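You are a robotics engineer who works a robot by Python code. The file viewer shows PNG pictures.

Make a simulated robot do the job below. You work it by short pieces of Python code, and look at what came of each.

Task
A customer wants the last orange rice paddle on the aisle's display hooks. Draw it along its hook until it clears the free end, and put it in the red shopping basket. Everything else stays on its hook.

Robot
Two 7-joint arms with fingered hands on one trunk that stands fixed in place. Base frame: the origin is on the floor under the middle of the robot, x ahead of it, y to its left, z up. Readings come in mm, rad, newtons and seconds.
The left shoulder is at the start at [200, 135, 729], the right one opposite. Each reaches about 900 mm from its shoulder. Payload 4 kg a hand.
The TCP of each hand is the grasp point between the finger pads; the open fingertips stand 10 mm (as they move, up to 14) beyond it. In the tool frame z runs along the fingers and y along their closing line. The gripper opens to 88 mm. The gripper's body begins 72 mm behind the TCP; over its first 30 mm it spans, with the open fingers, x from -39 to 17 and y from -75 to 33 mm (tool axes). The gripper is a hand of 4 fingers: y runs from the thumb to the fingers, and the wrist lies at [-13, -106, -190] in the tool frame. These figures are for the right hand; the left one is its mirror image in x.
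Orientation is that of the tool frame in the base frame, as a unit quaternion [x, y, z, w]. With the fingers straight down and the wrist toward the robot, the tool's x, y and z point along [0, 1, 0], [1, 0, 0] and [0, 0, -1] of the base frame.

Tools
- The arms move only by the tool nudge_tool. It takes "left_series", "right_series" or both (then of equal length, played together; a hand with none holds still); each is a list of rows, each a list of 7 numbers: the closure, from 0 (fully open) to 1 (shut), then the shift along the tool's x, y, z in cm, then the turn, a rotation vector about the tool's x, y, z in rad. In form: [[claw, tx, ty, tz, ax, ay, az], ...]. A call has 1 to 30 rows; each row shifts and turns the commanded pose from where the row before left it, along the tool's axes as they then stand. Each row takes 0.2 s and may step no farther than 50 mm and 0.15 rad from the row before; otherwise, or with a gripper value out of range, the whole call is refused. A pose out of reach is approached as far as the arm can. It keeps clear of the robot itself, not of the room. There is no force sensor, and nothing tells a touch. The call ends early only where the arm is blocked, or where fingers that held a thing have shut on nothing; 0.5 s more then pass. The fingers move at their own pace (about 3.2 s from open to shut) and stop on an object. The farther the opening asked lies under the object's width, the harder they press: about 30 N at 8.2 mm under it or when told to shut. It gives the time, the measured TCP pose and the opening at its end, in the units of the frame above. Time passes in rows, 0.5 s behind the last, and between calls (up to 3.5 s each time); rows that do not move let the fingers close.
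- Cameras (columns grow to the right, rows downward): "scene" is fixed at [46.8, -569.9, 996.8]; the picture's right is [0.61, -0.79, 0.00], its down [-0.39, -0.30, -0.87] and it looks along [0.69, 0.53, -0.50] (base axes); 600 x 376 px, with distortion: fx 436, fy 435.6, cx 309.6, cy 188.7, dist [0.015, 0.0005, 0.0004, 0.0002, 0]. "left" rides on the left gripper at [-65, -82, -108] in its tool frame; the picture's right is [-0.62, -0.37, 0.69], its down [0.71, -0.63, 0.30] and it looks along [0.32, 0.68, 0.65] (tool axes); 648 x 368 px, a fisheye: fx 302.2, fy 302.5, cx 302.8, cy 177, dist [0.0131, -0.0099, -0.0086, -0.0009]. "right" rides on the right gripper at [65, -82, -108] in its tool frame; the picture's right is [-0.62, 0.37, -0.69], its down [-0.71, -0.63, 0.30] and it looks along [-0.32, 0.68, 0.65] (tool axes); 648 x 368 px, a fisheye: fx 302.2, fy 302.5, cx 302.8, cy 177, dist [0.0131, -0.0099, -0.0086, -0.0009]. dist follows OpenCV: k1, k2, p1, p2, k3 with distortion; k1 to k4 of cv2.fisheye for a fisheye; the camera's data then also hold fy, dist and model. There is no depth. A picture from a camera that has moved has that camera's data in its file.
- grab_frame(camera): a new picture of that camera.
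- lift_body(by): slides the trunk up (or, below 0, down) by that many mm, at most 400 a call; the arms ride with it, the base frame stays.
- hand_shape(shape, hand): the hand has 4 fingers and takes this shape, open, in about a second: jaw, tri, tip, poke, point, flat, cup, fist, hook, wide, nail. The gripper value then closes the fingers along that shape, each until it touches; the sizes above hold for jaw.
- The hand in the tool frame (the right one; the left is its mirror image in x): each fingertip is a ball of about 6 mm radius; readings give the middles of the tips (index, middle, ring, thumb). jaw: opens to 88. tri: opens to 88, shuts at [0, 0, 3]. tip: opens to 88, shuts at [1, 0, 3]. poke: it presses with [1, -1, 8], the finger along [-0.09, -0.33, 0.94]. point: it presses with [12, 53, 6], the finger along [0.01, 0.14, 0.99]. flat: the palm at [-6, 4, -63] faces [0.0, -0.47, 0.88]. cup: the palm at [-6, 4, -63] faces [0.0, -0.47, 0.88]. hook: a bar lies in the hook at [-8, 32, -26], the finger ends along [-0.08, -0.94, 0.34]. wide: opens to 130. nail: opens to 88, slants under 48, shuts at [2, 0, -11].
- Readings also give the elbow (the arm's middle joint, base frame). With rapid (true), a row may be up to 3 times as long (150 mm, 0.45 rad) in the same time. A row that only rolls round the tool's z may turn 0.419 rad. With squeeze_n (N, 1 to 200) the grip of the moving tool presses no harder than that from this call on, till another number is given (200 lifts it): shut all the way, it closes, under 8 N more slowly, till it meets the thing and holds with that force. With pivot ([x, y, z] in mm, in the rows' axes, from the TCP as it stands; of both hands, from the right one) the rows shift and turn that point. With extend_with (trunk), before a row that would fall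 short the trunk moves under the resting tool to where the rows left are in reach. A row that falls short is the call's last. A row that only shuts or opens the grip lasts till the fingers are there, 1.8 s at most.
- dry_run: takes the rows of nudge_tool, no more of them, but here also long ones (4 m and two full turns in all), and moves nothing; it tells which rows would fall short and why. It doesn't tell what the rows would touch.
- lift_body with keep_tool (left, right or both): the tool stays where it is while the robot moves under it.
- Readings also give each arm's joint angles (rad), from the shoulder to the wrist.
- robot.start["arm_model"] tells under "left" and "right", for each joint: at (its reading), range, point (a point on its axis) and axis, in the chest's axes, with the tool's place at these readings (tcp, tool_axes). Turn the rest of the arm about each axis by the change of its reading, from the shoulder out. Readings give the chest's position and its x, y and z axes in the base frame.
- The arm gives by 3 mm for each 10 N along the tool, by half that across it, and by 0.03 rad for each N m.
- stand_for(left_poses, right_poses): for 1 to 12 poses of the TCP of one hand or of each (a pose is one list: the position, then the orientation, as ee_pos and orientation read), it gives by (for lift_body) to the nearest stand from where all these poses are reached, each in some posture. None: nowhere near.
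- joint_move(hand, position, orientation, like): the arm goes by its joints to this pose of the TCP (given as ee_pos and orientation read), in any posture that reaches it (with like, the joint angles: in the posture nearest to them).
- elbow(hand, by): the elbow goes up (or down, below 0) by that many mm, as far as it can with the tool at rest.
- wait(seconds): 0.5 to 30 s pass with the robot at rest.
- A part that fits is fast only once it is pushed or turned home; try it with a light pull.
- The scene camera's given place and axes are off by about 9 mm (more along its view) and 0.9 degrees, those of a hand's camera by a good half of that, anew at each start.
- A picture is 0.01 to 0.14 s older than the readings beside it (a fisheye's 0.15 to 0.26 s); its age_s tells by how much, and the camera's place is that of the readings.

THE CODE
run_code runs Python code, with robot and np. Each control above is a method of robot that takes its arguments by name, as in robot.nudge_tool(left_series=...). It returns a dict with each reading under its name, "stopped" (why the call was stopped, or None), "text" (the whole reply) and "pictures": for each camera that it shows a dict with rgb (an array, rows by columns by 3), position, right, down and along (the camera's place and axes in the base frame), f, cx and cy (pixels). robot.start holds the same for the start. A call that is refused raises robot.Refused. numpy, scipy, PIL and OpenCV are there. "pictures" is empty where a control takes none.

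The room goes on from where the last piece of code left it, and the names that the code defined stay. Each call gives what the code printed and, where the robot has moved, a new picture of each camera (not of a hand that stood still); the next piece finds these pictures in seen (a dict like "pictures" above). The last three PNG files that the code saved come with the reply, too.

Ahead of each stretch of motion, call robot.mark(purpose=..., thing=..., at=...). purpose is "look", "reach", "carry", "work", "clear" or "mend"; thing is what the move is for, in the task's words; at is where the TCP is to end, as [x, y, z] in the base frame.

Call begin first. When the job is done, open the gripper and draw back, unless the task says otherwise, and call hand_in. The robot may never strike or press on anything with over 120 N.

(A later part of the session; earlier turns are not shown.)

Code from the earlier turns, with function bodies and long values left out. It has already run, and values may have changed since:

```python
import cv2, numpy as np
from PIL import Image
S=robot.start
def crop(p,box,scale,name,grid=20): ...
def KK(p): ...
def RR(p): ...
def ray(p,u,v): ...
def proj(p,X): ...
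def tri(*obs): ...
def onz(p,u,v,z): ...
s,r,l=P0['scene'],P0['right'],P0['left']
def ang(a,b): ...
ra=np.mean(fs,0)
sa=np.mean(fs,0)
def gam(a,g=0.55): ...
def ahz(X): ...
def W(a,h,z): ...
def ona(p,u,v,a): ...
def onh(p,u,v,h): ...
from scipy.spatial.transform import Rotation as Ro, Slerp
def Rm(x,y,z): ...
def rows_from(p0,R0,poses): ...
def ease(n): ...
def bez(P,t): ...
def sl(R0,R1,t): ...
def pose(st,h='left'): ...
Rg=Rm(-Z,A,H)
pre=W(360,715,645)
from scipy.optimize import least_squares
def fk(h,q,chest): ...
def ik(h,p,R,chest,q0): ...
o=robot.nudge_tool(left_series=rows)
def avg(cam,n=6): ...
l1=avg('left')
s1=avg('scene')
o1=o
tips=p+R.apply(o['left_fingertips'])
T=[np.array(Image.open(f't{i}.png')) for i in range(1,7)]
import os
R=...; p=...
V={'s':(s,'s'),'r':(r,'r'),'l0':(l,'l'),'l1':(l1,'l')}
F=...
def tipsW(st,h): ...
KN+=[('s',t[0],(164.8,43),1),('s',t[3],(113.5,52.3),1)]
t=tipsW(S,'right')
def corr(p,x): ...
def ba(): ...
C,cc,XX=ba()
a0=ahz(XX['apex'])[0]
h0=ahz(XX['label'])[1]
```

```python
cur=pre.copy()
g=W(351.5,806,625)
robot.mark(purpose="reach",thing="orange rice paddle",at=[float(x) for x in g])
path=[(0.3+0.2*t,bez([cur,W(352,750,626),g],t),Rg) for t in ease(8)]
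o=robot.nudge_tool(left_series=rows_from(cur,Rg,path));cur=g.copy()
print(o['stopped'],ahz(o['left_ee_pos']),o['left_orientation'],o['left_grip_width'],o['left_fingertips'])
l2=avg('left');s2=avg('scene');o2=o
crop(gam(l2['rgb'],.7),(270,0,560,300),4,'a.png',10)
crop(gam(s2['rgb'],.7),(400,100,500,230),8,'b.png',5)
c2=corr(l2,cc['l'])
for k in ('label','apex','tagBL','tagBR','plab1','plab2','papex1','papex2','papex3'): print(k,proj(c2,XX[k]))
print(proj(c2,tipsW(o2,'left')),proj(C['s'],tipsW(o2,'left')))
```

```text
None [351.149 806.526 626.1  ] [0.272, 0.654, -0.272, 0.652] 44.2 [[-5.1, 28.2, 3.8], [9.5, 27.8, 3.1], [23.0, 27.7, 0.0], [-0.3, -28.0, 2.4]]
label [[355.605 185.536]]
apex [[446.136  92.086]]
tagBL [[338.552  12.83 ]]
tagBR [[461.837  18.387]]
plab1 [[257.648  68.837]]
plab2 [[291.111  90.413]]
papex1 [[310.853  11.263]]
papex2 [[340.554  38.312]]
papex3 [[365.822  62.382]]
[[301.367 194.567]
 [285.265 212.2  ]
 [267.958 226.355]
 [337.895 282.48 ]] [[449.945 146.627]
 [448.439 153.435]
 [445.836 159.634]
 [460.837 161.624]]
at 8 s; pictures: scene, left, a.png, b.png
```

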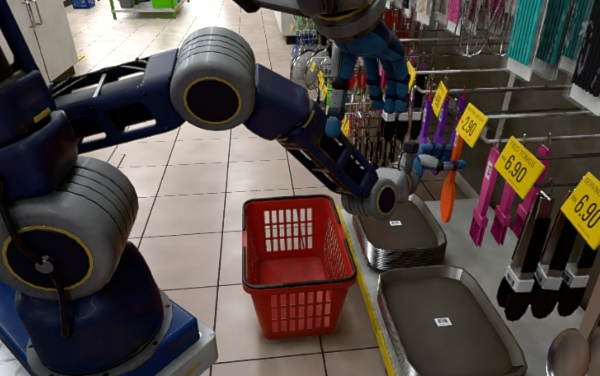

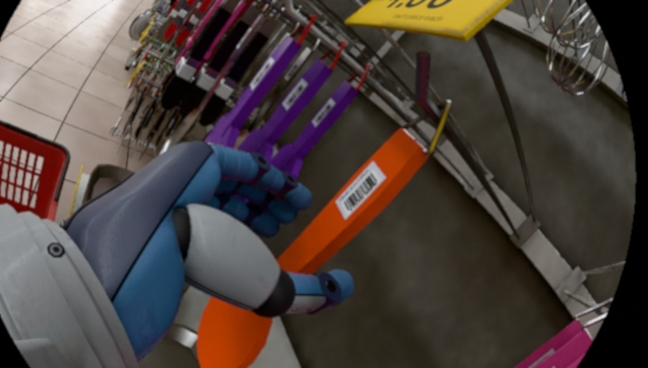

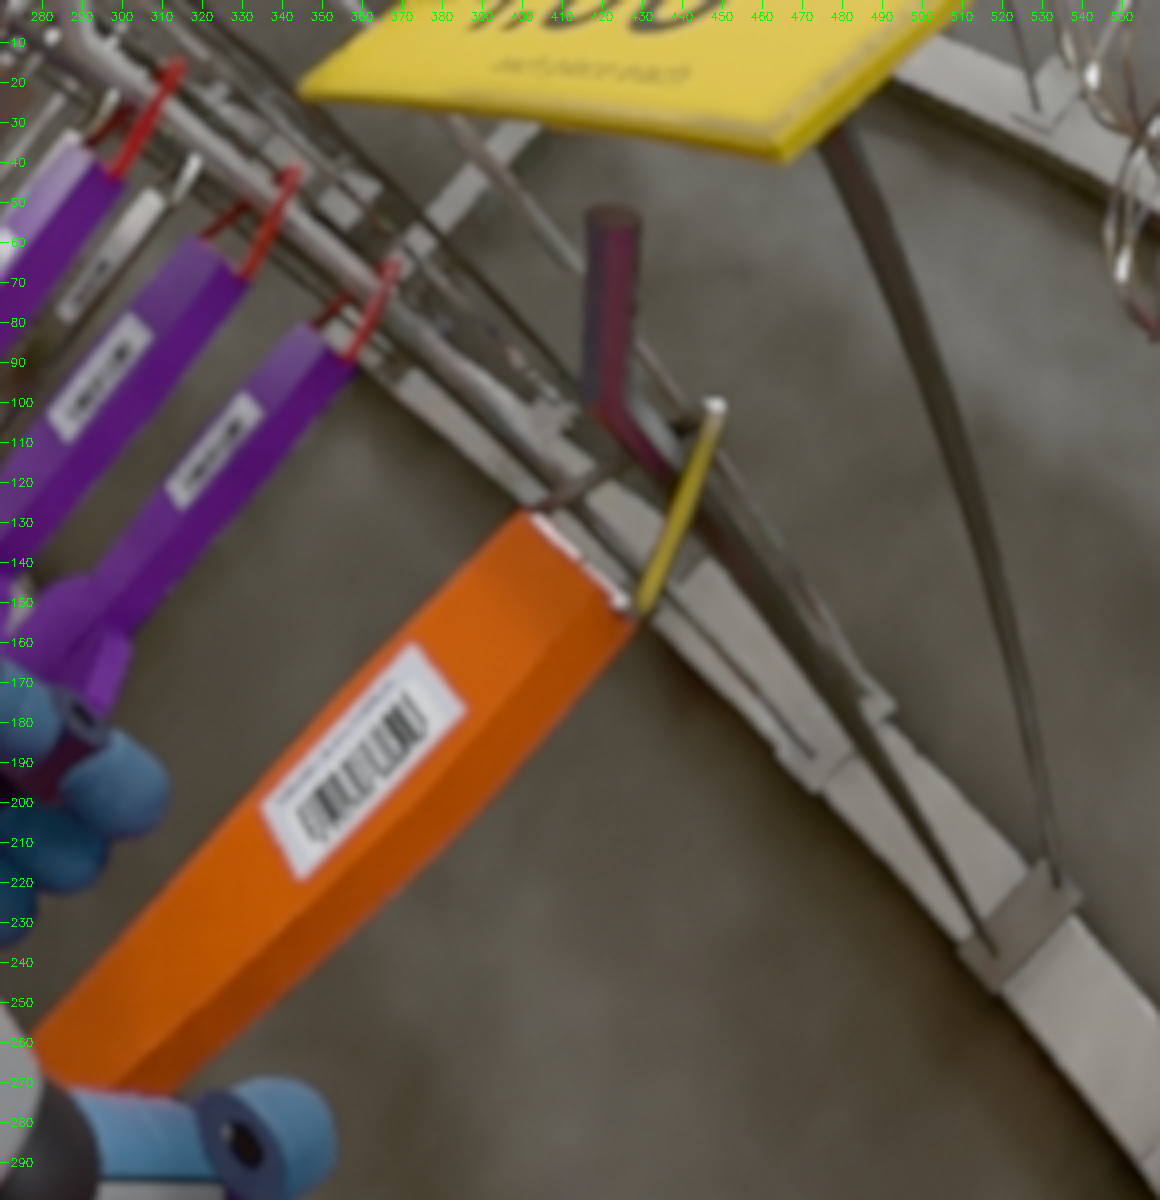

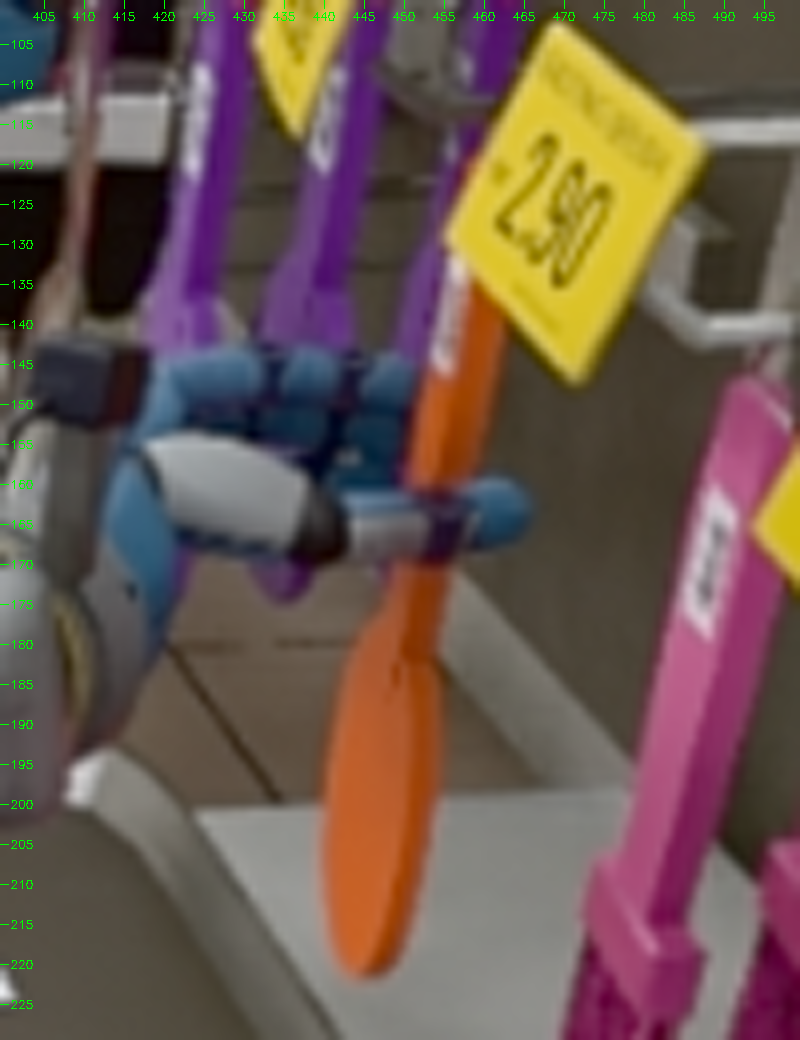

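```python
V['l2']=(l2,'l')
for k,uv in {'label':(360.5,189.3),'apex':(448.3,101),'tagBL':(343.5,22.5),'tagBR':(465,37),'plab2':(294.5,94),'papex1':(313.3,15.5),'papex2':(342.7,42.3),'papex3':(368,66)}.items(): F[k]['l2']=uv
F['labTL']={'l1':(423,228.7),'l2':(372.7,159.5)};F['labTR']={'l1':(433.8,242.5),'l2':(386.5,177)};F['labBR']={'l1':(404.3,269.3),'l2':(344.7,220)};F['labBL']={'l1':(395,255),'l2':(334,200.7)}
F['plab3']={'l1':(367,164.7),'l2':(323,112)}
F['bend']={'s':(455,113.5),'l1':(459.5,198),'l2':(420.7,102.5)}
F['tip']={'s':(447,108),'l2':(422.7,53.5)}
F['root']={'l2':(518.5,238),'l1':(518.5,257)}
KN+=[('s',tipsW(o2,'left')[3],(461.8,163.3),1),('s',tipsW(o2,'left')[0],(449.5,147),1.5)]
for X,uv in zip(tipsW(o2,'left'),[(300,197),(285,212),(267,225),(339,284)]): KN.append(('l2',X,uv,3))
del F['root']
C,cc,XX=ba()
a0=ahz(XX['apex'])[0];h0=ahz(XX['label'])[1]
for k,q in {'TL':(401,126),'TR':(415.5,141),'midL':(300,233),'midR':(318,252),'lowL':(278,257),'lowR':(297,271)}.items(): print(' l',k,onh(C['l2'],*q,h0))
aR=onh(C['l2'],318,252,h0)[0]
for k,q in {'backR':(313,273),'backR2':(380,213),'topback':(428,155)}.items(): print(' l',k,ona(C['l2'],*q,aR))
for k,q in {'rod':(434,117),'rod2':(455,143),'rod3':(490,192),'root':(518.5,238)}.items(): print(' l',k,ona(C['l2'],*q,a0))
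crop(gam(l2['rgb'],.55),(385,35,485,170),9,'a.png',5)
```

```text
cost 47.92047576983448 300 {'s': array([-2.126,  0.121,  5.473, -9.639,  5.955, -2.977]), 'r': array([-4.09 ,  2.442, 11.277, -3.533, -1.021,  2.174]), 'l': array([-2.026, -4.683, -3.621, -2.292,  2.828,  0.364])}
tagTL [390.3 775.1 763.3] [2.3 0.7 0.9] [(-0.2, -0.3), (0.0, 0.1), (-0.0, 0.3)]
tagTR [314.9 755.8 768.6] [1.8 0.7 0.9] [(-0.1, -1.2), (-0.6, -0.2), (-0.0, 0.5)]
tagBR [313.1 745.  721.7] [1.7 0.6 0.8] [(0.6, -0.0), (-0.1, 0.2), (-1.0, 0.3), (0.2, -0.4)]
tagBL [389.7 765.7 716.2] [2.2 0.6 0.9] [(0.5, 0.6), (0.9, -0.2), (-0.4, 0.2), (-0.0, -0.5)]
label [351.6 806.5 661.9] [2.3 0.7 1.1] [(0.2, 0.2), (0.1, -0.1), (0.8, -0.3), (-0.5, 0.0)]
plab1 [484.4 793.7 660.3] [3.9 1.  1.5] [(0.1, 0.0), (-0.2, 0.1), (0.0, -0.1)]
plab2 [483.3 829.5 660.2] [3.5 0.8 1.2] [(0.2, -0.2), (-0.2, -0.1), (0.2, 0.2), (-0.3, -0.1)]
apex [351.9 811.6 721. ] [2.7 0.8 0.9] [(0.7, 0.3), (-0.4, 0.4), (0.0, -0.3)]
papex1 [486.2 799.5 720.4] [3.1 0.9 1. ] [(-0.1, -0.1), (-0.2, 0.2), (0.2, -0.0)]
papex2 [485.2 835.5 719.7] [3.2 0.8 1. ] [(-0.0, 0.0), (-0.2, -1.1), (0.1, 0.6), (0.1, -0.1)]
papex3 [484.1 871.7 719.5] [3.3 0.8 1. ] [(0.1, -0.1), (0.1, 0.3), (-0.0, 0.1), (-0.1, -0.2)]
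t29BL [258.6 754.  721.2] [1.6 0.8 0.9] [(-0.1, 0.1), (0.3, 0.1), (-0.0, -0.1)]
t29TL [259.4 768.6 766.2] [1.7 0.8 0.9] [(0.1, 0.1), (-0.4, 0.5), (0.1, -0.4)]
t59TR [443.7 746.5 763.4] [2.8 0.9 0.9] [(0.1, 0.1), (-0.0, -0.2)]
t59BR [454.1 742.1 717.1] [5.  1.2 1.1] [(0.7, 1.3), (-0.1, -1.0)]
t59TL [520.1 754.2 767. ] [3.7 1.3 1.1] [(-0.4, -0.2), (0.2, 0.5)]
winTL [873.5 440.5 188. ] [4.2 4.6 5.7] [(-0.6, 0.3), (0.3, -0.0), (-0.2, -1.1), (0.1, -0.1)]
winTR [877.3 603.8 185.8] [5.3 4.  6. ] [(-0.1, -0.1), (-0.5, 0.2), (-0.4, -0.5), (0.0, 0.3)]
winBL [851.2 443.9  32.5] [5.3 4.9 7.7] [(-0.2, 0.2), (0.3, -0.5), (0.1, -0.3)]
winBR [849.1 604.8  34.9] [6.2 4.2 7.7] [(0.2, -0.1), (-0.4, 0.1), (0.1, 0.3)]
h1 [715.5 380.4 225.9] [3.4 3.5 5. ] [(0.1, 0.1), (-0.4, -0.2), (-0.0, -0.1)]
h2 [629.4 379.5 232.7] [2.8 3.  4.5] [(0.1, -0.1), (-0.2, 0.2), (-0.1, 0.1)]
h3 [719.3 669.2 225.3] [4.9 2.8 5.2] [(0.3, -0.1), (-0.3, -0.2), (0.3, 0.3)]
h4 [633.  670.7 229.6] [4.2 2.3 4.8] [(-0.2, 0.0), (0.7, -0.0), (0.1, 0.1)]
tl1 [726.4 851.8 205.2] [6.1 2.4 5.7] [(-0.0, -0.1), (0.3, 0.3), (0.0, 0.3)]
tl2 [330.8 851.3 191.6] [3.9 1.6 5. ] [(0.1, -0.2), (0.1, 0.1), (0.2, 0.7)]
labTL [359.6 808.4 675.5] [3.3 0.8 1. ] [(0.3, -0.2), (-0.2, 0.2)]
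labTR [345.3 806.3 675.5] [3.2 1.  1. ] [(-0.1, 0.0), (0.0, -0.0)]
labBR [344.9 805.5 647.1] [3.4 1.  1.4] [(0.3, -0.4), (-0.2, 0.3)]
labBL [359.2 807.6 646.8] [3.5 0.9 1.4] [(0.5, -0.6), (-0.3, 0.4)]
plab3 [484.  866.4 660.7] [5.8 0.8 1.4] [(-0.0, 0.0), (0.0, -0.0)]
bend [352.1 797.  710.1] [2.2 0.6 0.9] [(0.4, 0.6), (0.3, -0.0), (-0.2, -0.3)]
tip [351.1 777.6 723.5] [2.4 0.6 0.9] [(-0.4, -0.3), (0.1, 0.2)]
[('s', [-0.4, 0.7]), ('s', [-0.2, 0.3]), ('s', [-0.6, 0.1]), ('s', [-1.5, -1.6]), ('l1', [0.0, 0.9]), ('l1', [2.2, 1.5]), ('l1', [1.0, 1.4]), ('l1', [-3.3, -2.8]), ('s', [-0.2, 0.5]), ('s', [0.8, -0.7]), ('l0', [0.9, 1.7]), ('l0', [0.8, 2.3]), ('l0', [2.4, 2.4]), ('l0', [-0.3, 0.5]), ('s', [-0.8, -0.2]), ('s', [-1.6, 0.4]), ('s', [-1.5, 0.1]), ('s', [0.9, -0.1]), ('r', [-2.4, 0.1]), ('r', [-4.4, -1.3]), ('r', [-3.3, -0.5]), ('r', [0.5, -4.7]), ('s', [-1.8, -1.5]), ('s', [-0.3, -0.2]), ('l2', [3.5, -0.0]), ('l2', [2.6, 2.3]), ('l2', [3.4, 3.2]), ('l2', [0.7, -0.4])]
 l TL [359.025 806.527 696.783]
 l TR [347.226 806.527 696.224]
 l midL [359.903 806.527 620.708]
 l midR [343.142 806.527 625.301]
 l lowL [359.247 806.527 600.046]
 l lowR [343.548 806.527 608.371]
 l backR [343.142 818.51  608.705]
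 l backR2 [343.142 821.178 658.674]
 l topback [343.142 815.851 695.561]
 l rod [351.924 811.567 710.558]
 l rod2 [351.924 843.217 710.875]
 l rod3 [351.924 947.623 711.242]
 l root [ 351.924 1259.791  711.887]
at 8 s; pictures: a.png
```

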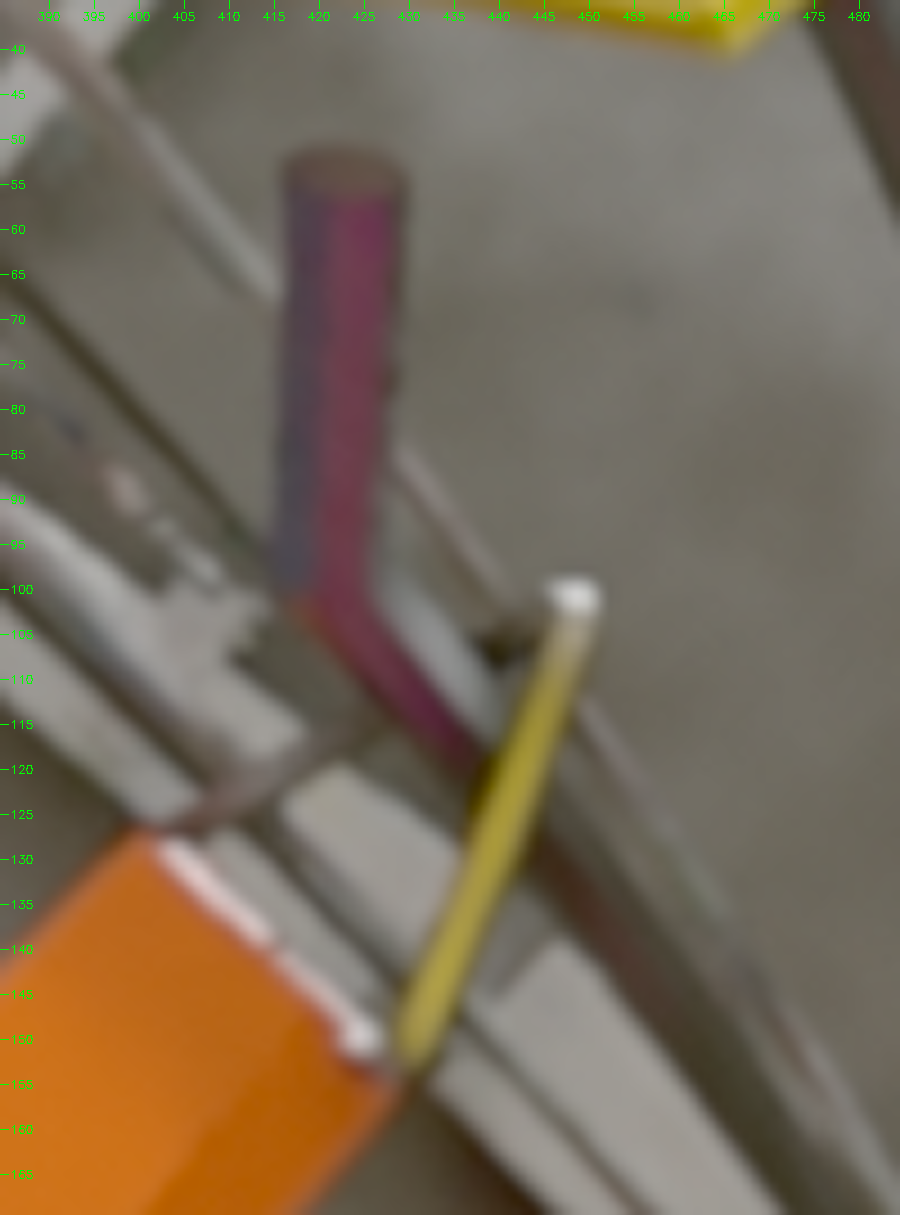

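```python
g=W(351.7,809.5,625)
robot.mark(purpose="reach",thing="orange rice paddle",at=[float(x) for x in g])
o=robot.nudge_tool(left_series=rows_from(cur,Rg,[(0.58,g,Rg)])+[[1,0,0,0,0,0,0]],squeeze_n=14);cur=g.copy()
print(o['text'],ahz(o['left_ee_pos']))
l3=avg('left');s3=avg('scene');o3=o
crop(gam(l3['rgb'],.7),(220,0,510,320),4,'a.png',10)
crop(gam(s3['rgb'],.7),(400,100,500,230),8,'b.png',5)
crop(gam(l3['rgb'],.55),(375,25,475,160),9,'c.png',5)
c3=corr(l3,cc['l'])
for k in ('label','apex','tagBL','tagBR','tip','bend','papex1','papex2','papex3'): print(k,proj(c3,XX[k]))
```

```text
clock: 10.2
left_ee_pos: [822.0, -323.7, 626.6]
left_orientation: [0.272, 0.654, -0.272, 0.652]
left_grip_width: 7.8
left_shape: jaw
left_fingertips: [[-4.5, 4.8, 1.8], [8.1, 3.1, 0.3], [22.9, 9.9, -1.0], [0.6, -2.0, -1.6]]
left_joint angles: [-0.951, 1.175, -0.314, 1.318, 0.883, -0.897, 1.29]
left_elbow: [409.4, -140.6, 833.9]
right_ee_pos: [452.0, -325.8, 818.6]
right_orientation: [0.707, 0.708, 0.0, -0.001]
right_grip_width: 88.0
right_shape: jaw
right_fingertips: [[5.5, 49.1, 1.6], [-8.1, 49.5, 3.2], [-22.9, 50.4, -0.3], [-0.3, -49.8, 2.2]]
right_joint angles: [0.792, -0.279, -0.126, 2.197, 0.611, 0.895, -1.23]
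right_elbow: [154.1, -89.8, 1081.8]
left joints allow a turn about the tool's z of: [5.236, -6.283]
trunk travel left (down, up): [-184.0, 586.0]
chest position: [200.0, 0.0, 728.5]
chest axes: [[1.0, 0.0, -0.0013], [0.0, 1.0, 0.0005], [0.0013, -0.0005, 1.0]] [352.351 810.132 626.6  ]
label [[355.832 185.021]]
apex [[445.203  95.461]]
tagBL [[338.986  16.392]]
tagBR [[458.813  25.263]]
tip [[418.444  47.122]]
bend [[416.692  96.599]]
papex1 [[310.724  11.993]]
papex2 [[340.315  38.944]]
papex3 [[365.632  62.814]]
at 10 s; pictures: scene, left, a.png, b.png, c.png
```

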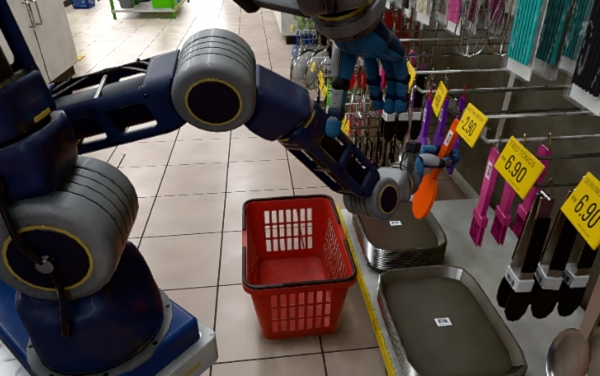

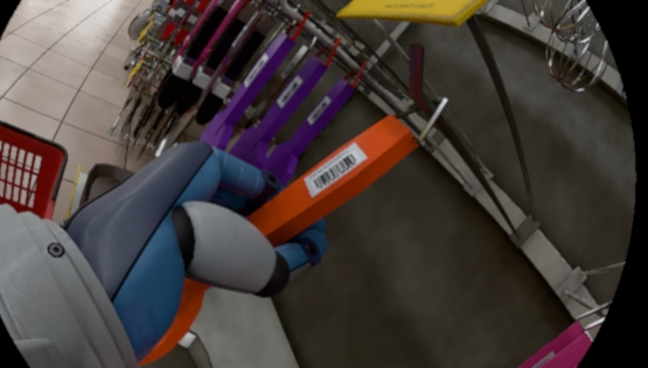

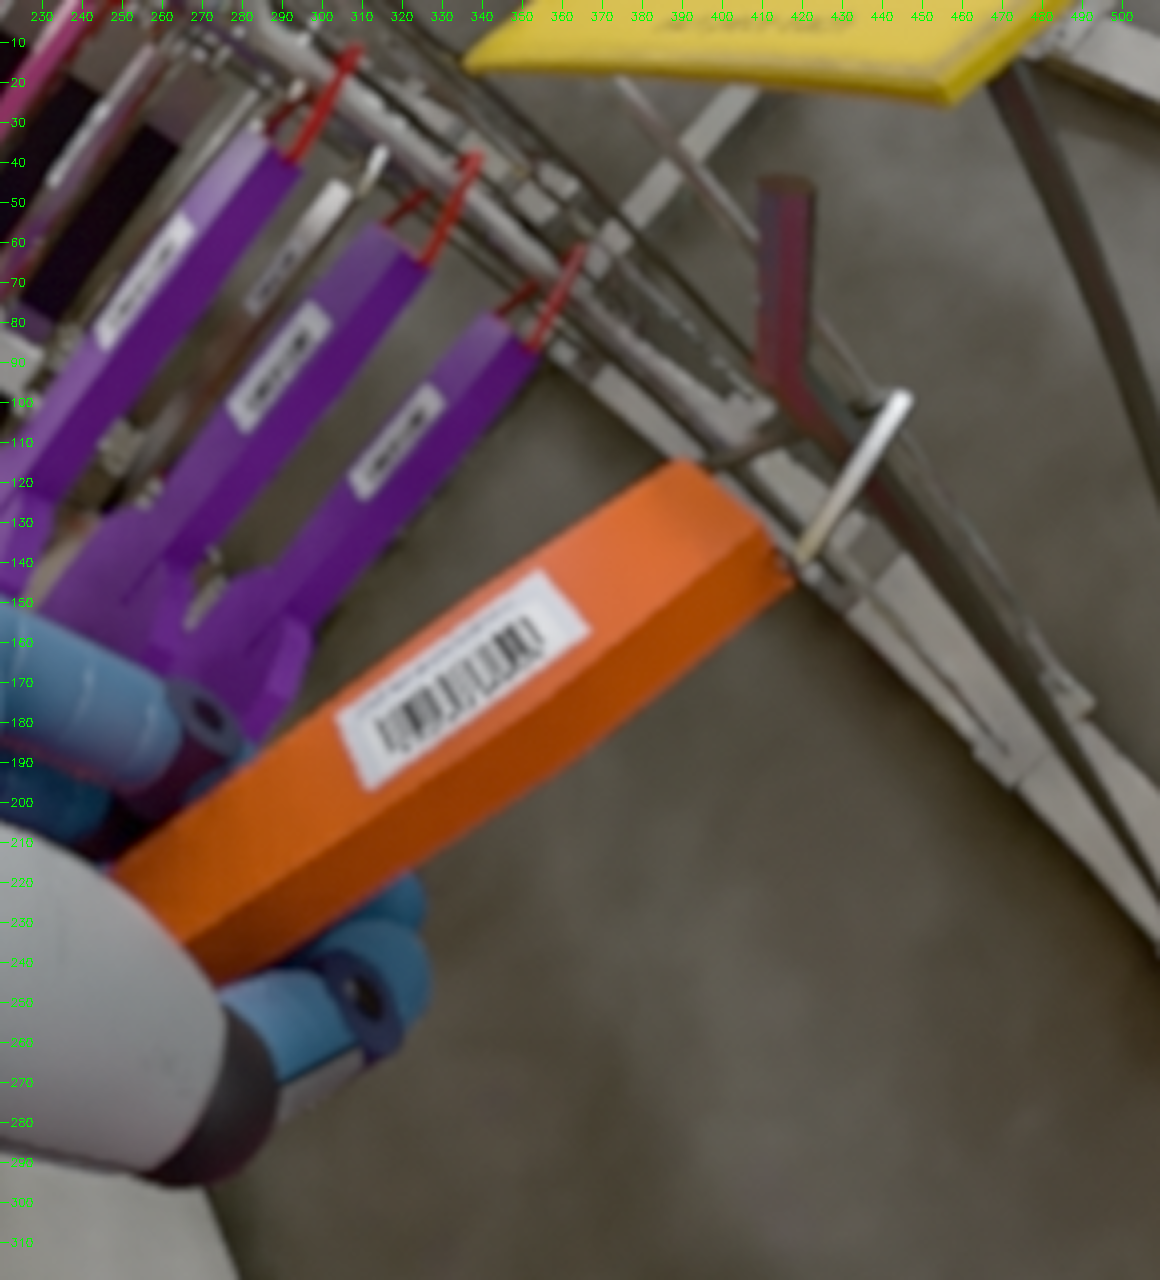

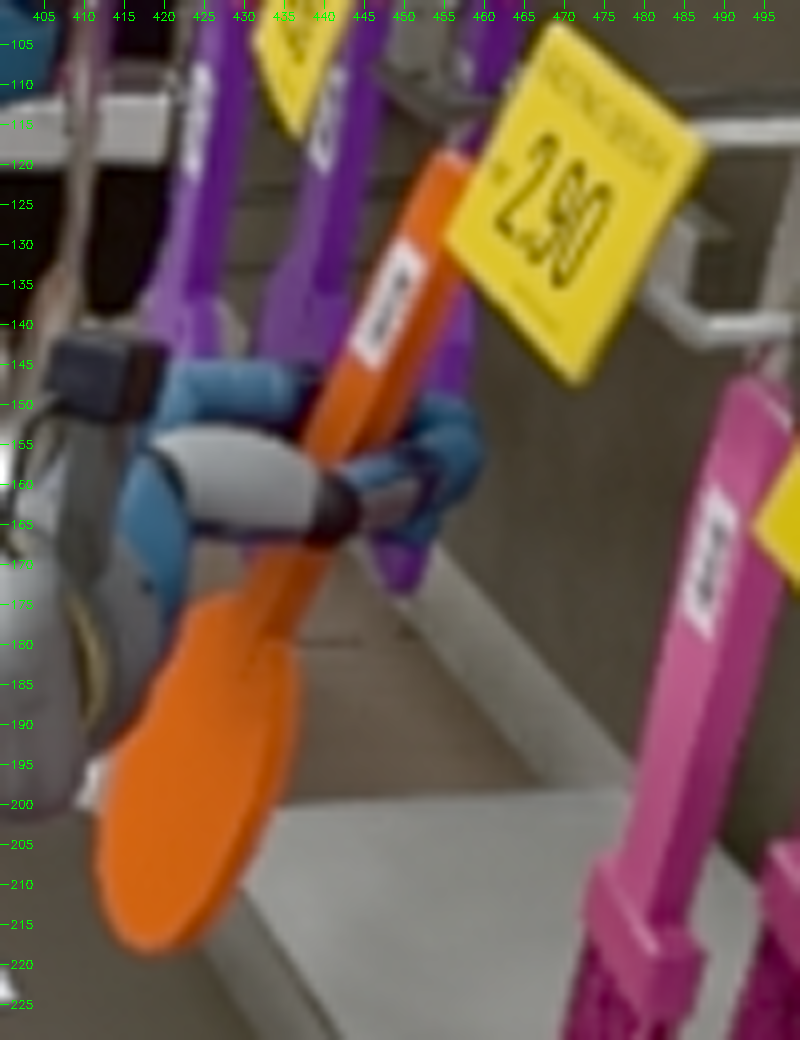

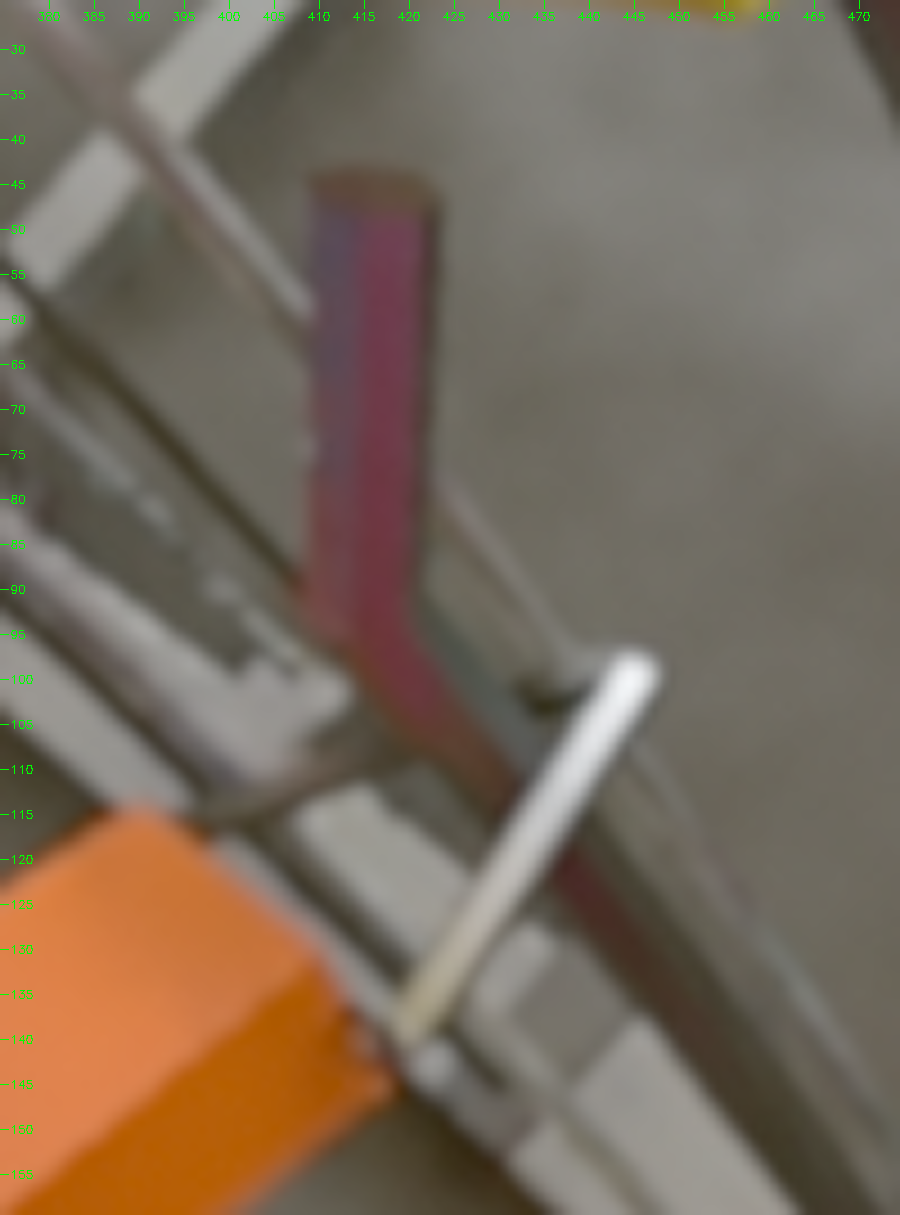

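```python
def refine(p,obs,c):
    def f(x): 
        q=corr(p,c+x);return np.r_[np.concatenate([(proj(q,XX[k])[0]-uv)/.7 for k,uv in obs.items()]),x/np.array([.7,.7,.7,3,3,3])]
    o=least_squares(f,np.zeros(6));print('refine',o.x,o.cost);return corr(p,c+o.x)
c3=refine(l3,{'tagBL':(334.8,15.7),'tagBR':(456,23),'tip':(416.3,45.7),'bend':(414.5,95),'papex1':(307.5,11.5),'papex2':(337.8,38),'papex3':(364,62),'plab2':(289,91),'plab3':(318.5,109.5)},cc['l'])
obs={'labTL':(354.7,141.3),'labTR':(367.5,157),'labBR':(311.5,197.3),'labBL':(302.7,178.3),'apex':(445,99)}
XX['neck']=W(351.5,812.5,569.5);XX['bot']=W(351.5,812.5,478)
piv=W(351.9,811.6,710.5)
def f(x):
    T=lambda P:Ro.from_rotvec(x[3:]).apply(P-piv)+piv+x[:3]
    return np.r_[np.concatenate([proj(c3,T(XX[k]))[0]-uv for k,uv in obs.items()]),2*(proj(C['s'],T(XX['label']))[0]-(448,137.2)),.7*(proj(C['s'],T(XX['neck']))[0]-(432.5,178.5)),.5*(proj(C['s'],T(XX['bot']))[0]-(418,216))]
o_=least_squares(f,np.zeros(6));x=o_.x;print(o_.fun,ahz(x[:3]),np.degrees(ahz(x[3:])))
Rpad=Ro.from_rotvec(x[3:]);tpad=x[:3].copy()
T3=lambda P:Rpad.apply(P-piv)+piv+tpad
p3,R3=pose(o3)
for z in (721,697,640,625,610,600,570,478): print(z,ahz(T3(W(351.5,812.5,z))),R3.inv().apply(T3(W(351.5,812.5,z))-p3))
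def ontx(c,st,u,v,x):
    p,R=pose(st);o,d=ray(c,u,v);o=R.inv().apply(o-p);d=R.inv().apply(d);return o+d*(x-o[0])/d[0]
print('thumb IP',ontx(c3,o3,310.5,247.5,-7),ontx(C['l2'],o2,329.5,285.5,-7))
print('index joint',ontx(c3,o3,271.5,179,-12),ontx(C['l2'],o2,290,178.5,-12))
crop(gam(l3['rgb'],.6),(190,140,350,310),7,'a.png',10)
crop(gam(s3['rgb'],.6),(410,130,470,185),16,'b.png',5)
r3=avg('right');crop(gam(r3['rgb'],.6),(200,30,370,170),7,'c.png',10)
```

```text
refine [ 0.764 -0.04   0.743 -0.04   3.264  4.291] 6.4233438863649335
[ 0.015  0.642 -0.615  1.209  0.005 -0.099  1.101 -0.068 -0.289 -1.34   0.178 -0.49  -0.959 -0.21  -2.221 -0.927] [-1.278 -2.828 -0.516] [14.451  3.387 -4.305]
721 [349.451 812.201 719.888] [-93.29   -2.993   1.837]
697 [351.079 806.274 696.688] [-70.076  -1.364  -4.036]
640 [354.944 792.197 641.589] [-14.945   2.506 -17.985]
625 [355.961 788.492 627.089] [ -0.437   3.524 -21.655]
610 [356.979 784.788 612.59 ] [ 14.072   4.542 -25.326]
600 [357.657 782.318 602.923] [ 23.744   5.221 -27.773]
570 [359.691 774.909 573.924] [ 52.76    7.257 -35.114]
478 [365.93  752.188 484.992] [141.744  13.503 -57.628]
thumb IP [ -7.    -17.393 -16.712] [ -7.    -34.614 -16.657]
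index joint [-12.     18.321 -28.259] [-12.     29.611 -12.116]
at 10 s; pictures: a.png, b.png, c.png
```

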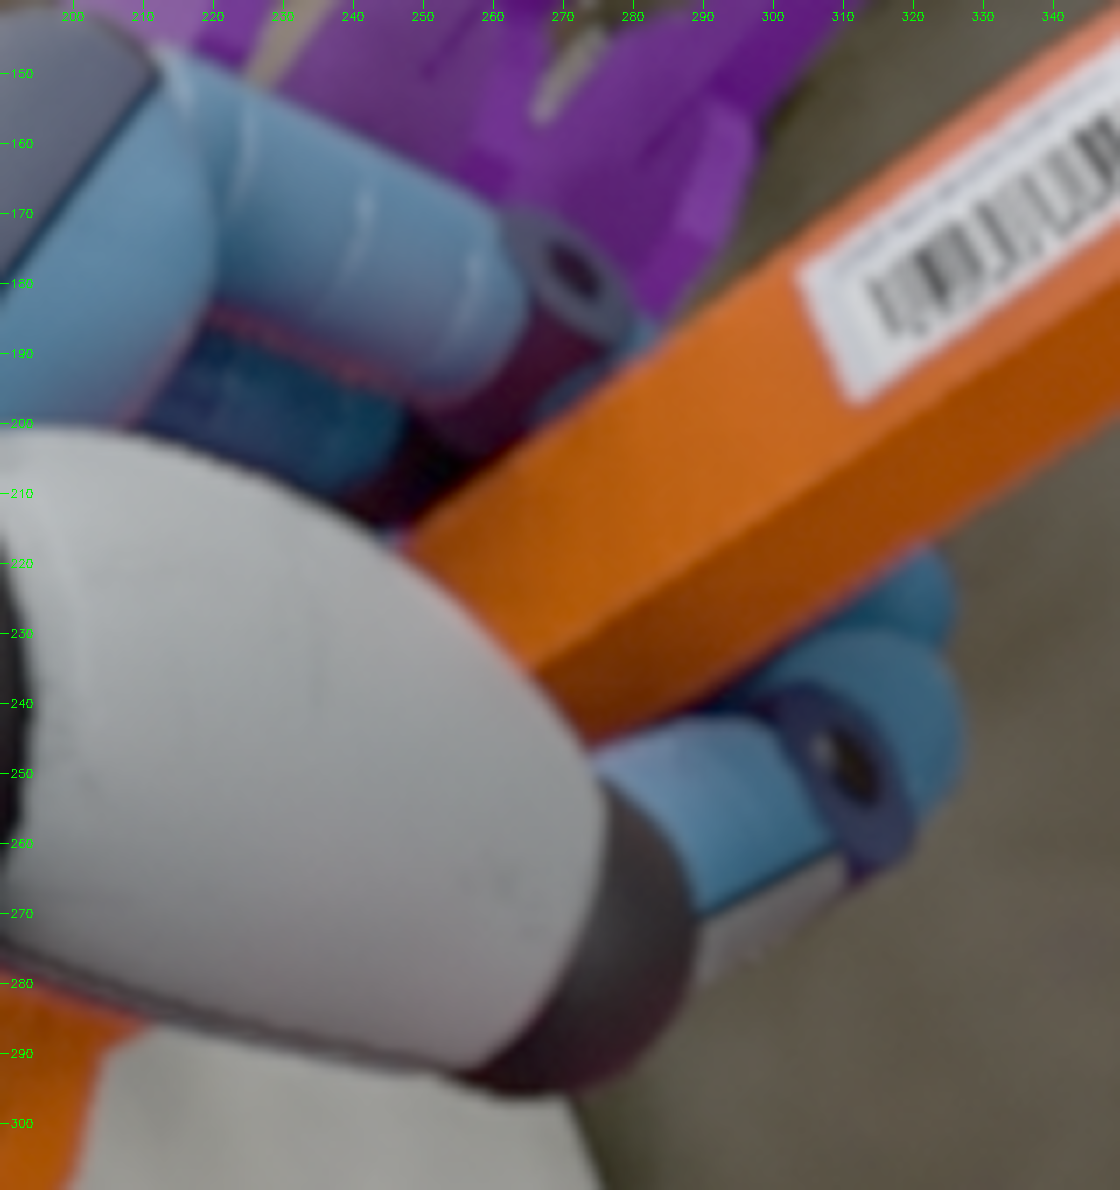

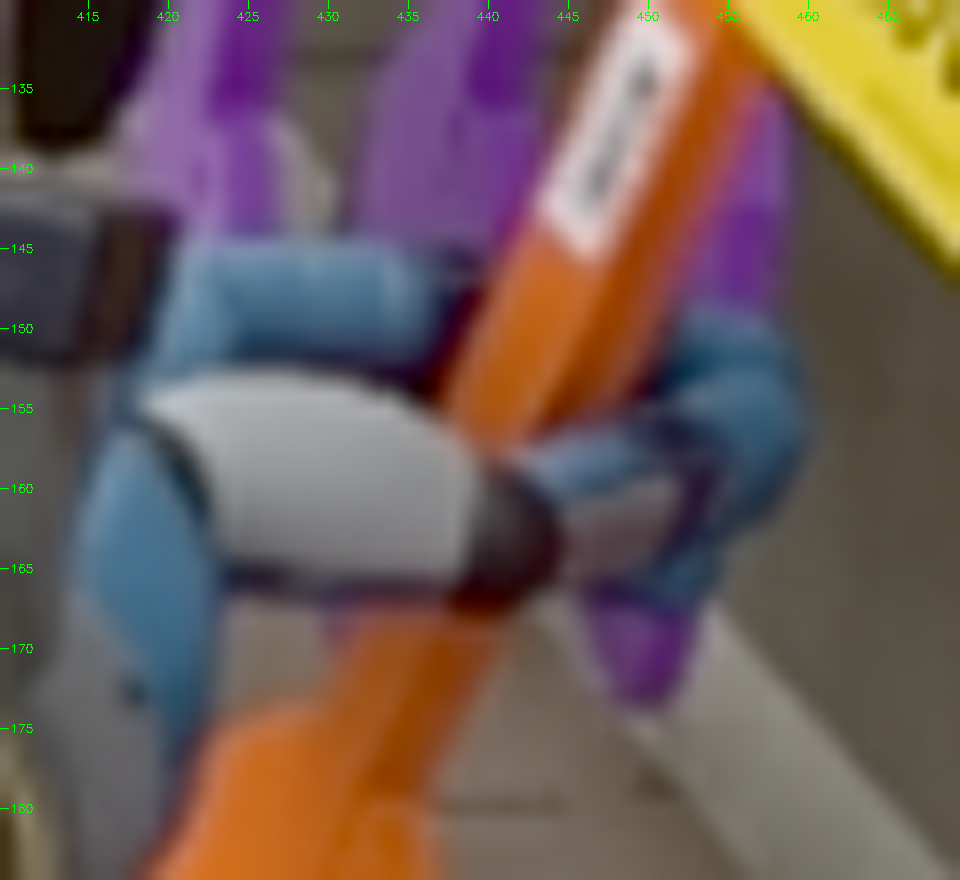

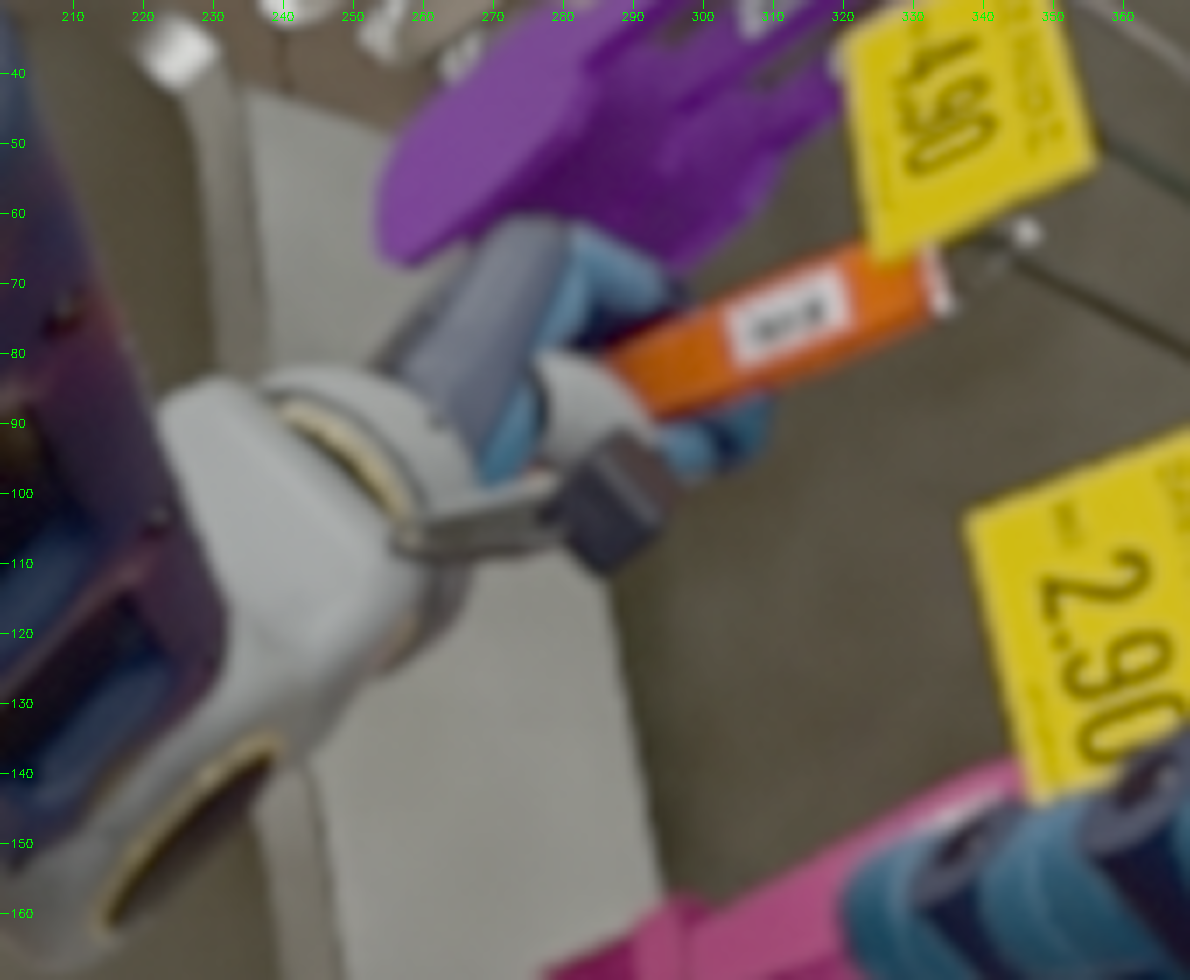

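```python
g=cur+W(0.5,-3,4.2)
robot.mark(purpose="work",thing="orange rice paddle",at=[float(x) for x in g])
o=robot.nudge_tool(left_series=rows_from(cur,Rg,[(1,cur+W(.3,-.5,2.8),Rg),(1,g,Rg)]));cur=g.copy()
print(o['stopped'],ahz(o['left_ee_pos']),o['left_orientation'],o['left_grip_width'],o['left_fingertips'])
l4=avg('left');s4=avg('scene');o4=o
crop(gam(l4['rgb'],.7),(220,0,510,320),4,'a.png',10)
crop(gam(s4['rgb'],.7),(400,100,500,230),8,'b.png',5)
crop(gam(l4['rgb'],.55),(375,25,475,160),9,'c.png',5)
```

```text
None [351.432 807.94  630.4  ] [0.272, 0.654, -0.272, 0.652] 2.0 [[-3.8, 4.9, 3.2], [9.4, 1.3, 1.2], [22.8, 1.3, 0.7], [-0.1, 0.0, -0.1]]
at 11 s; pictures: scene, left, a.png, b.png, c.png
```

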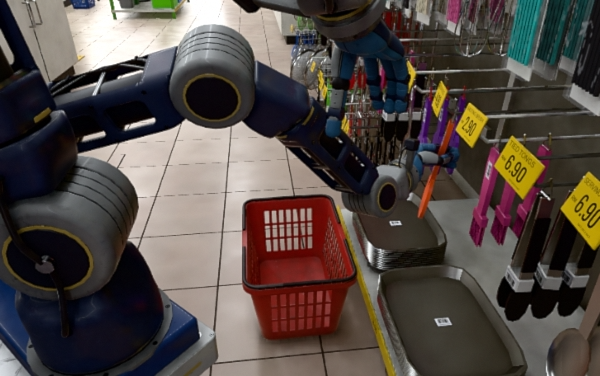

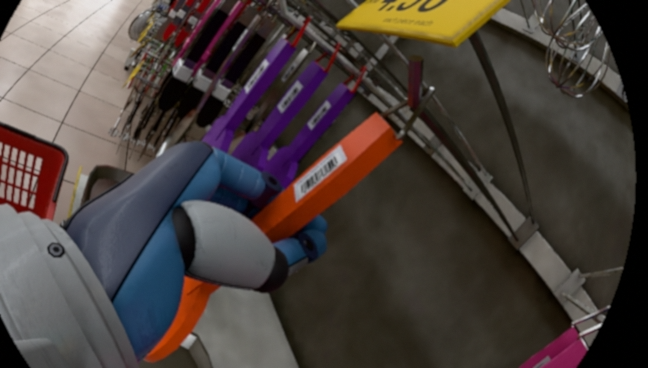

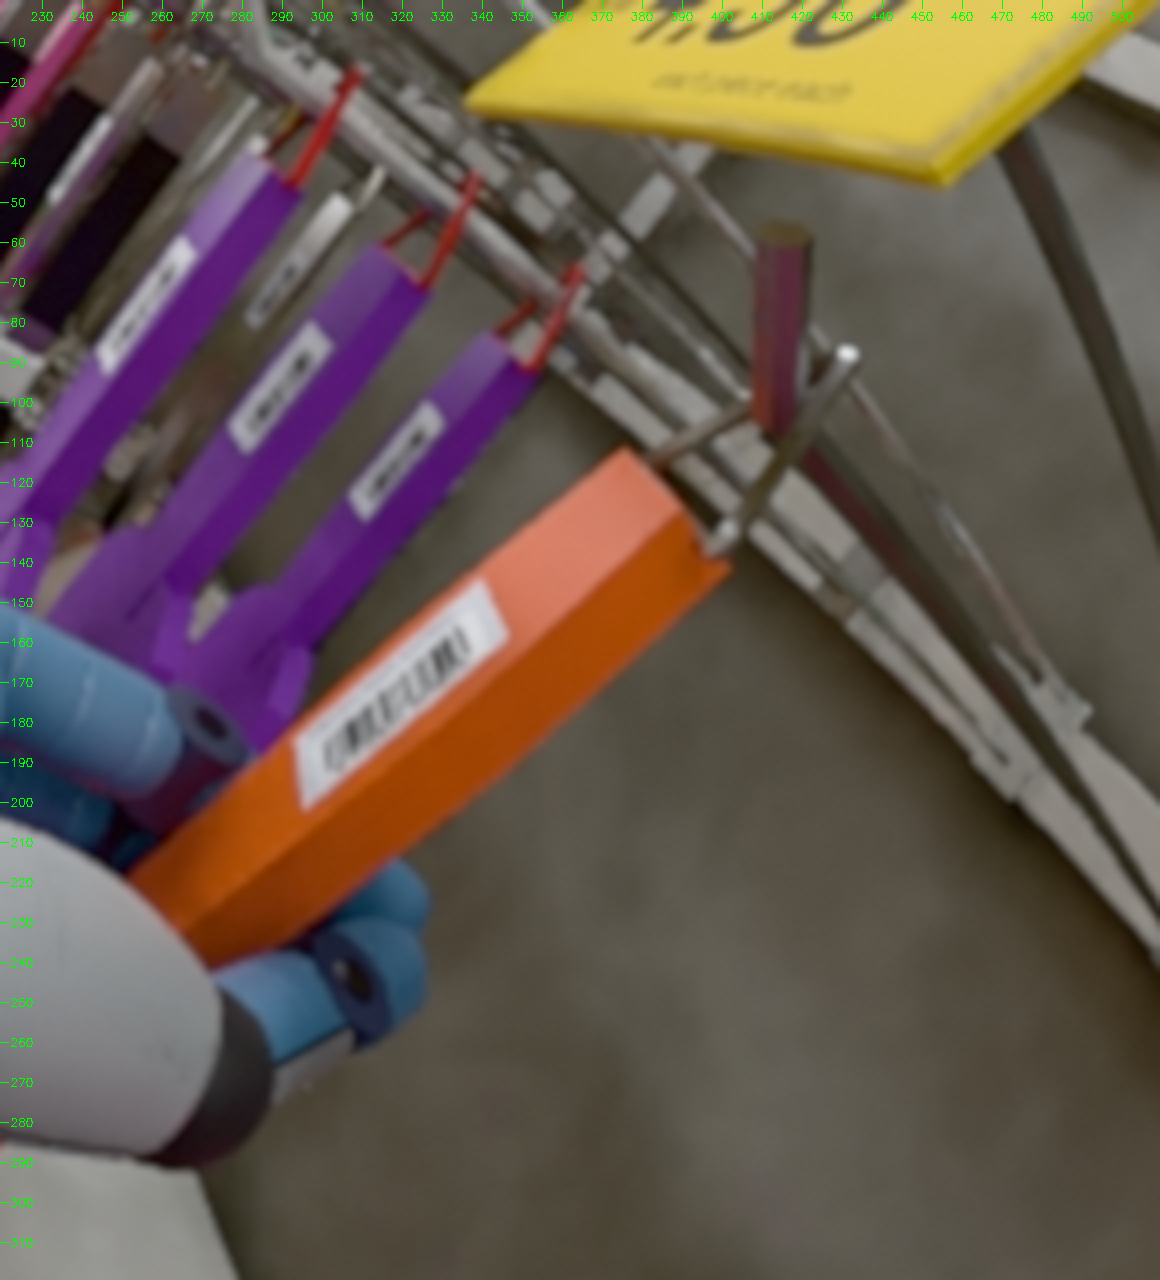

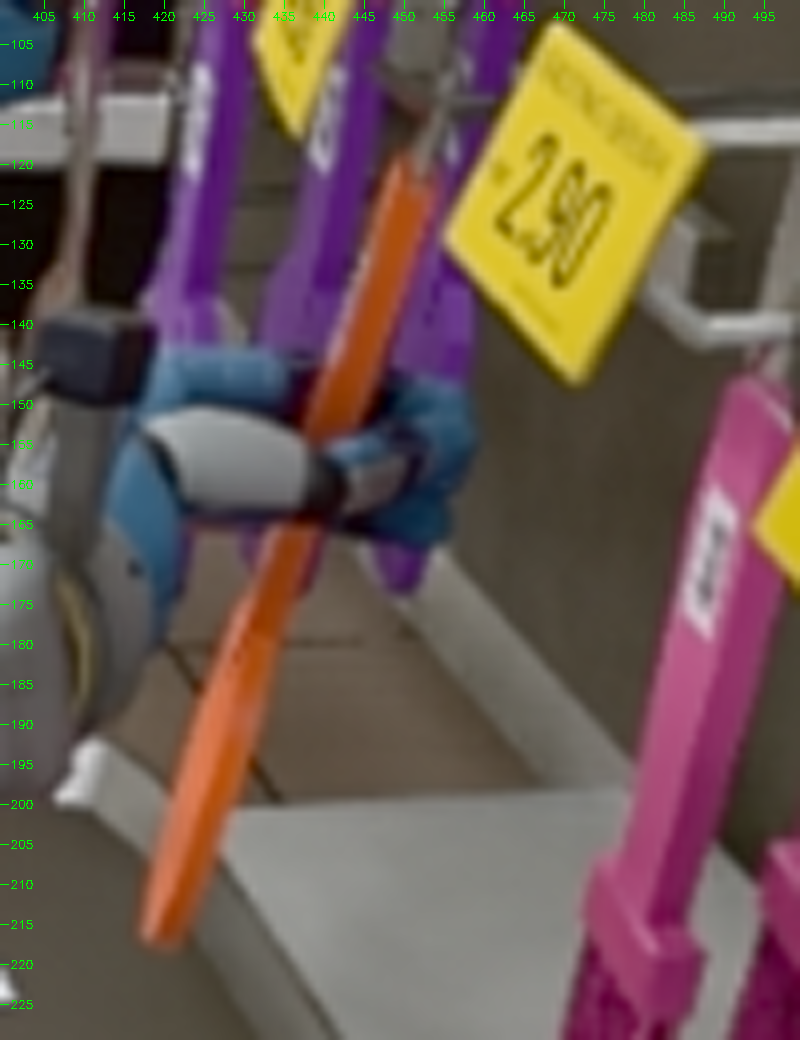

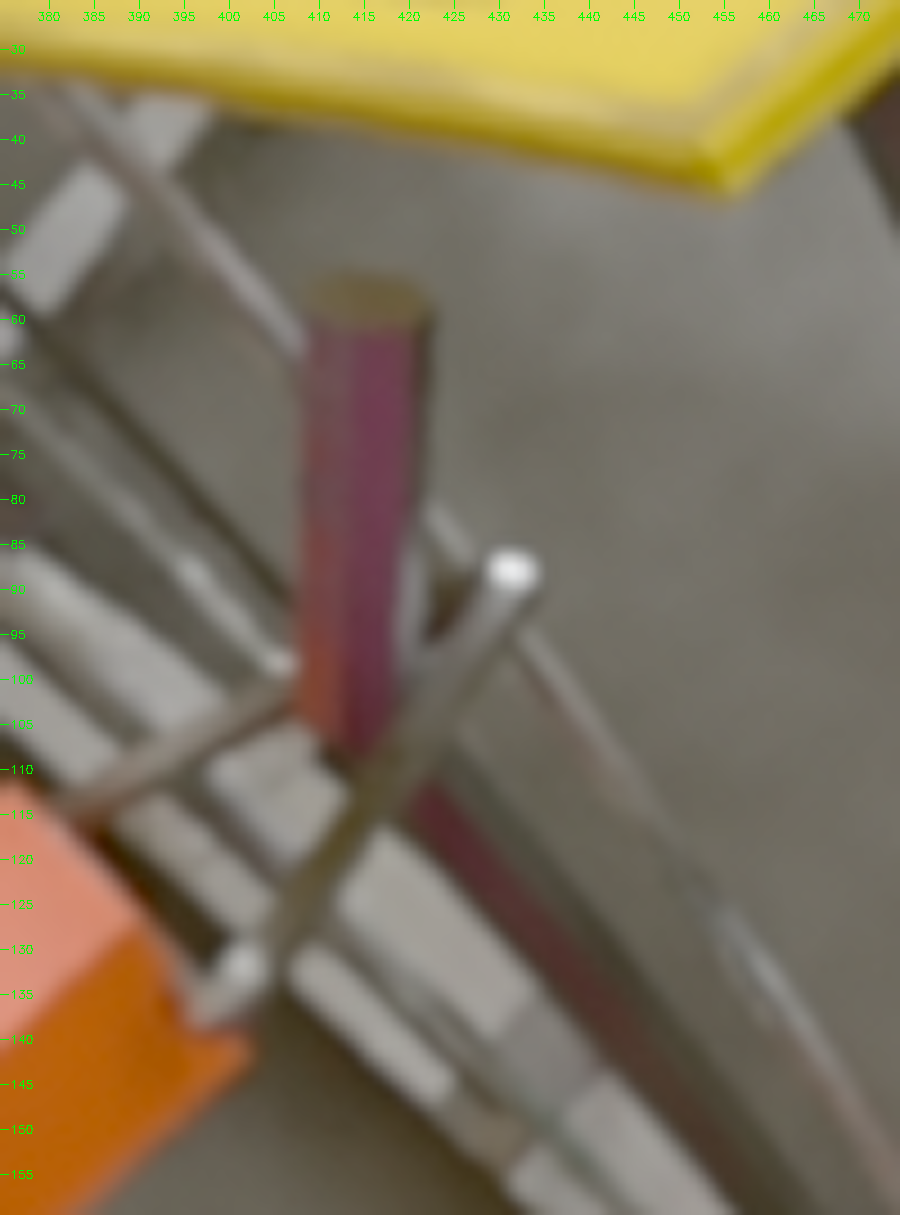

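```python
def side(ims,name): Image.fromarray(np.hstack(ims)).save(name)
def cr(p,box,sc,grid=5,g=.6,marks=()):
    crop(gam(p,g),box,sc,'/tmp/t.png',grid);im=np.array(Image.open('/tmp/t.png'))
    for u,v in marks: cv2.drawMarker(im,(int((u-box[0]+.5)*sc),int((v-box[1]+.5)*sc)),(0,255,0),0,10,1)
    return im
b=(432,135,470,180)
side([cr(sa,b,12,marks=proj(C['s'],[W(351.5,812.5,z) for z in (640,626,610)])),cr(s2['rgb'],b,12,marks=proj(C['s'],tipsW(o2,'left'))),cr(s3['rgb'],b,12,marks=proj(C['s'],tipsW(o3,'left'))),cr(s4['rgb'],b,12,marks=proj(C['s'],tipsW(o4,'left')))],'a.png')
b=(240,160,370,320)
side([cr(p['rgb'],b,5,10,marks=proj(corr(p,cc['l']),tipsW(oo,'left'))) for p,oo in ((l2,o2),(l3,o3),(l4,o4))],'b.png')
```

```text
at 11 s; pictures: a.png, t.png, b.png
```

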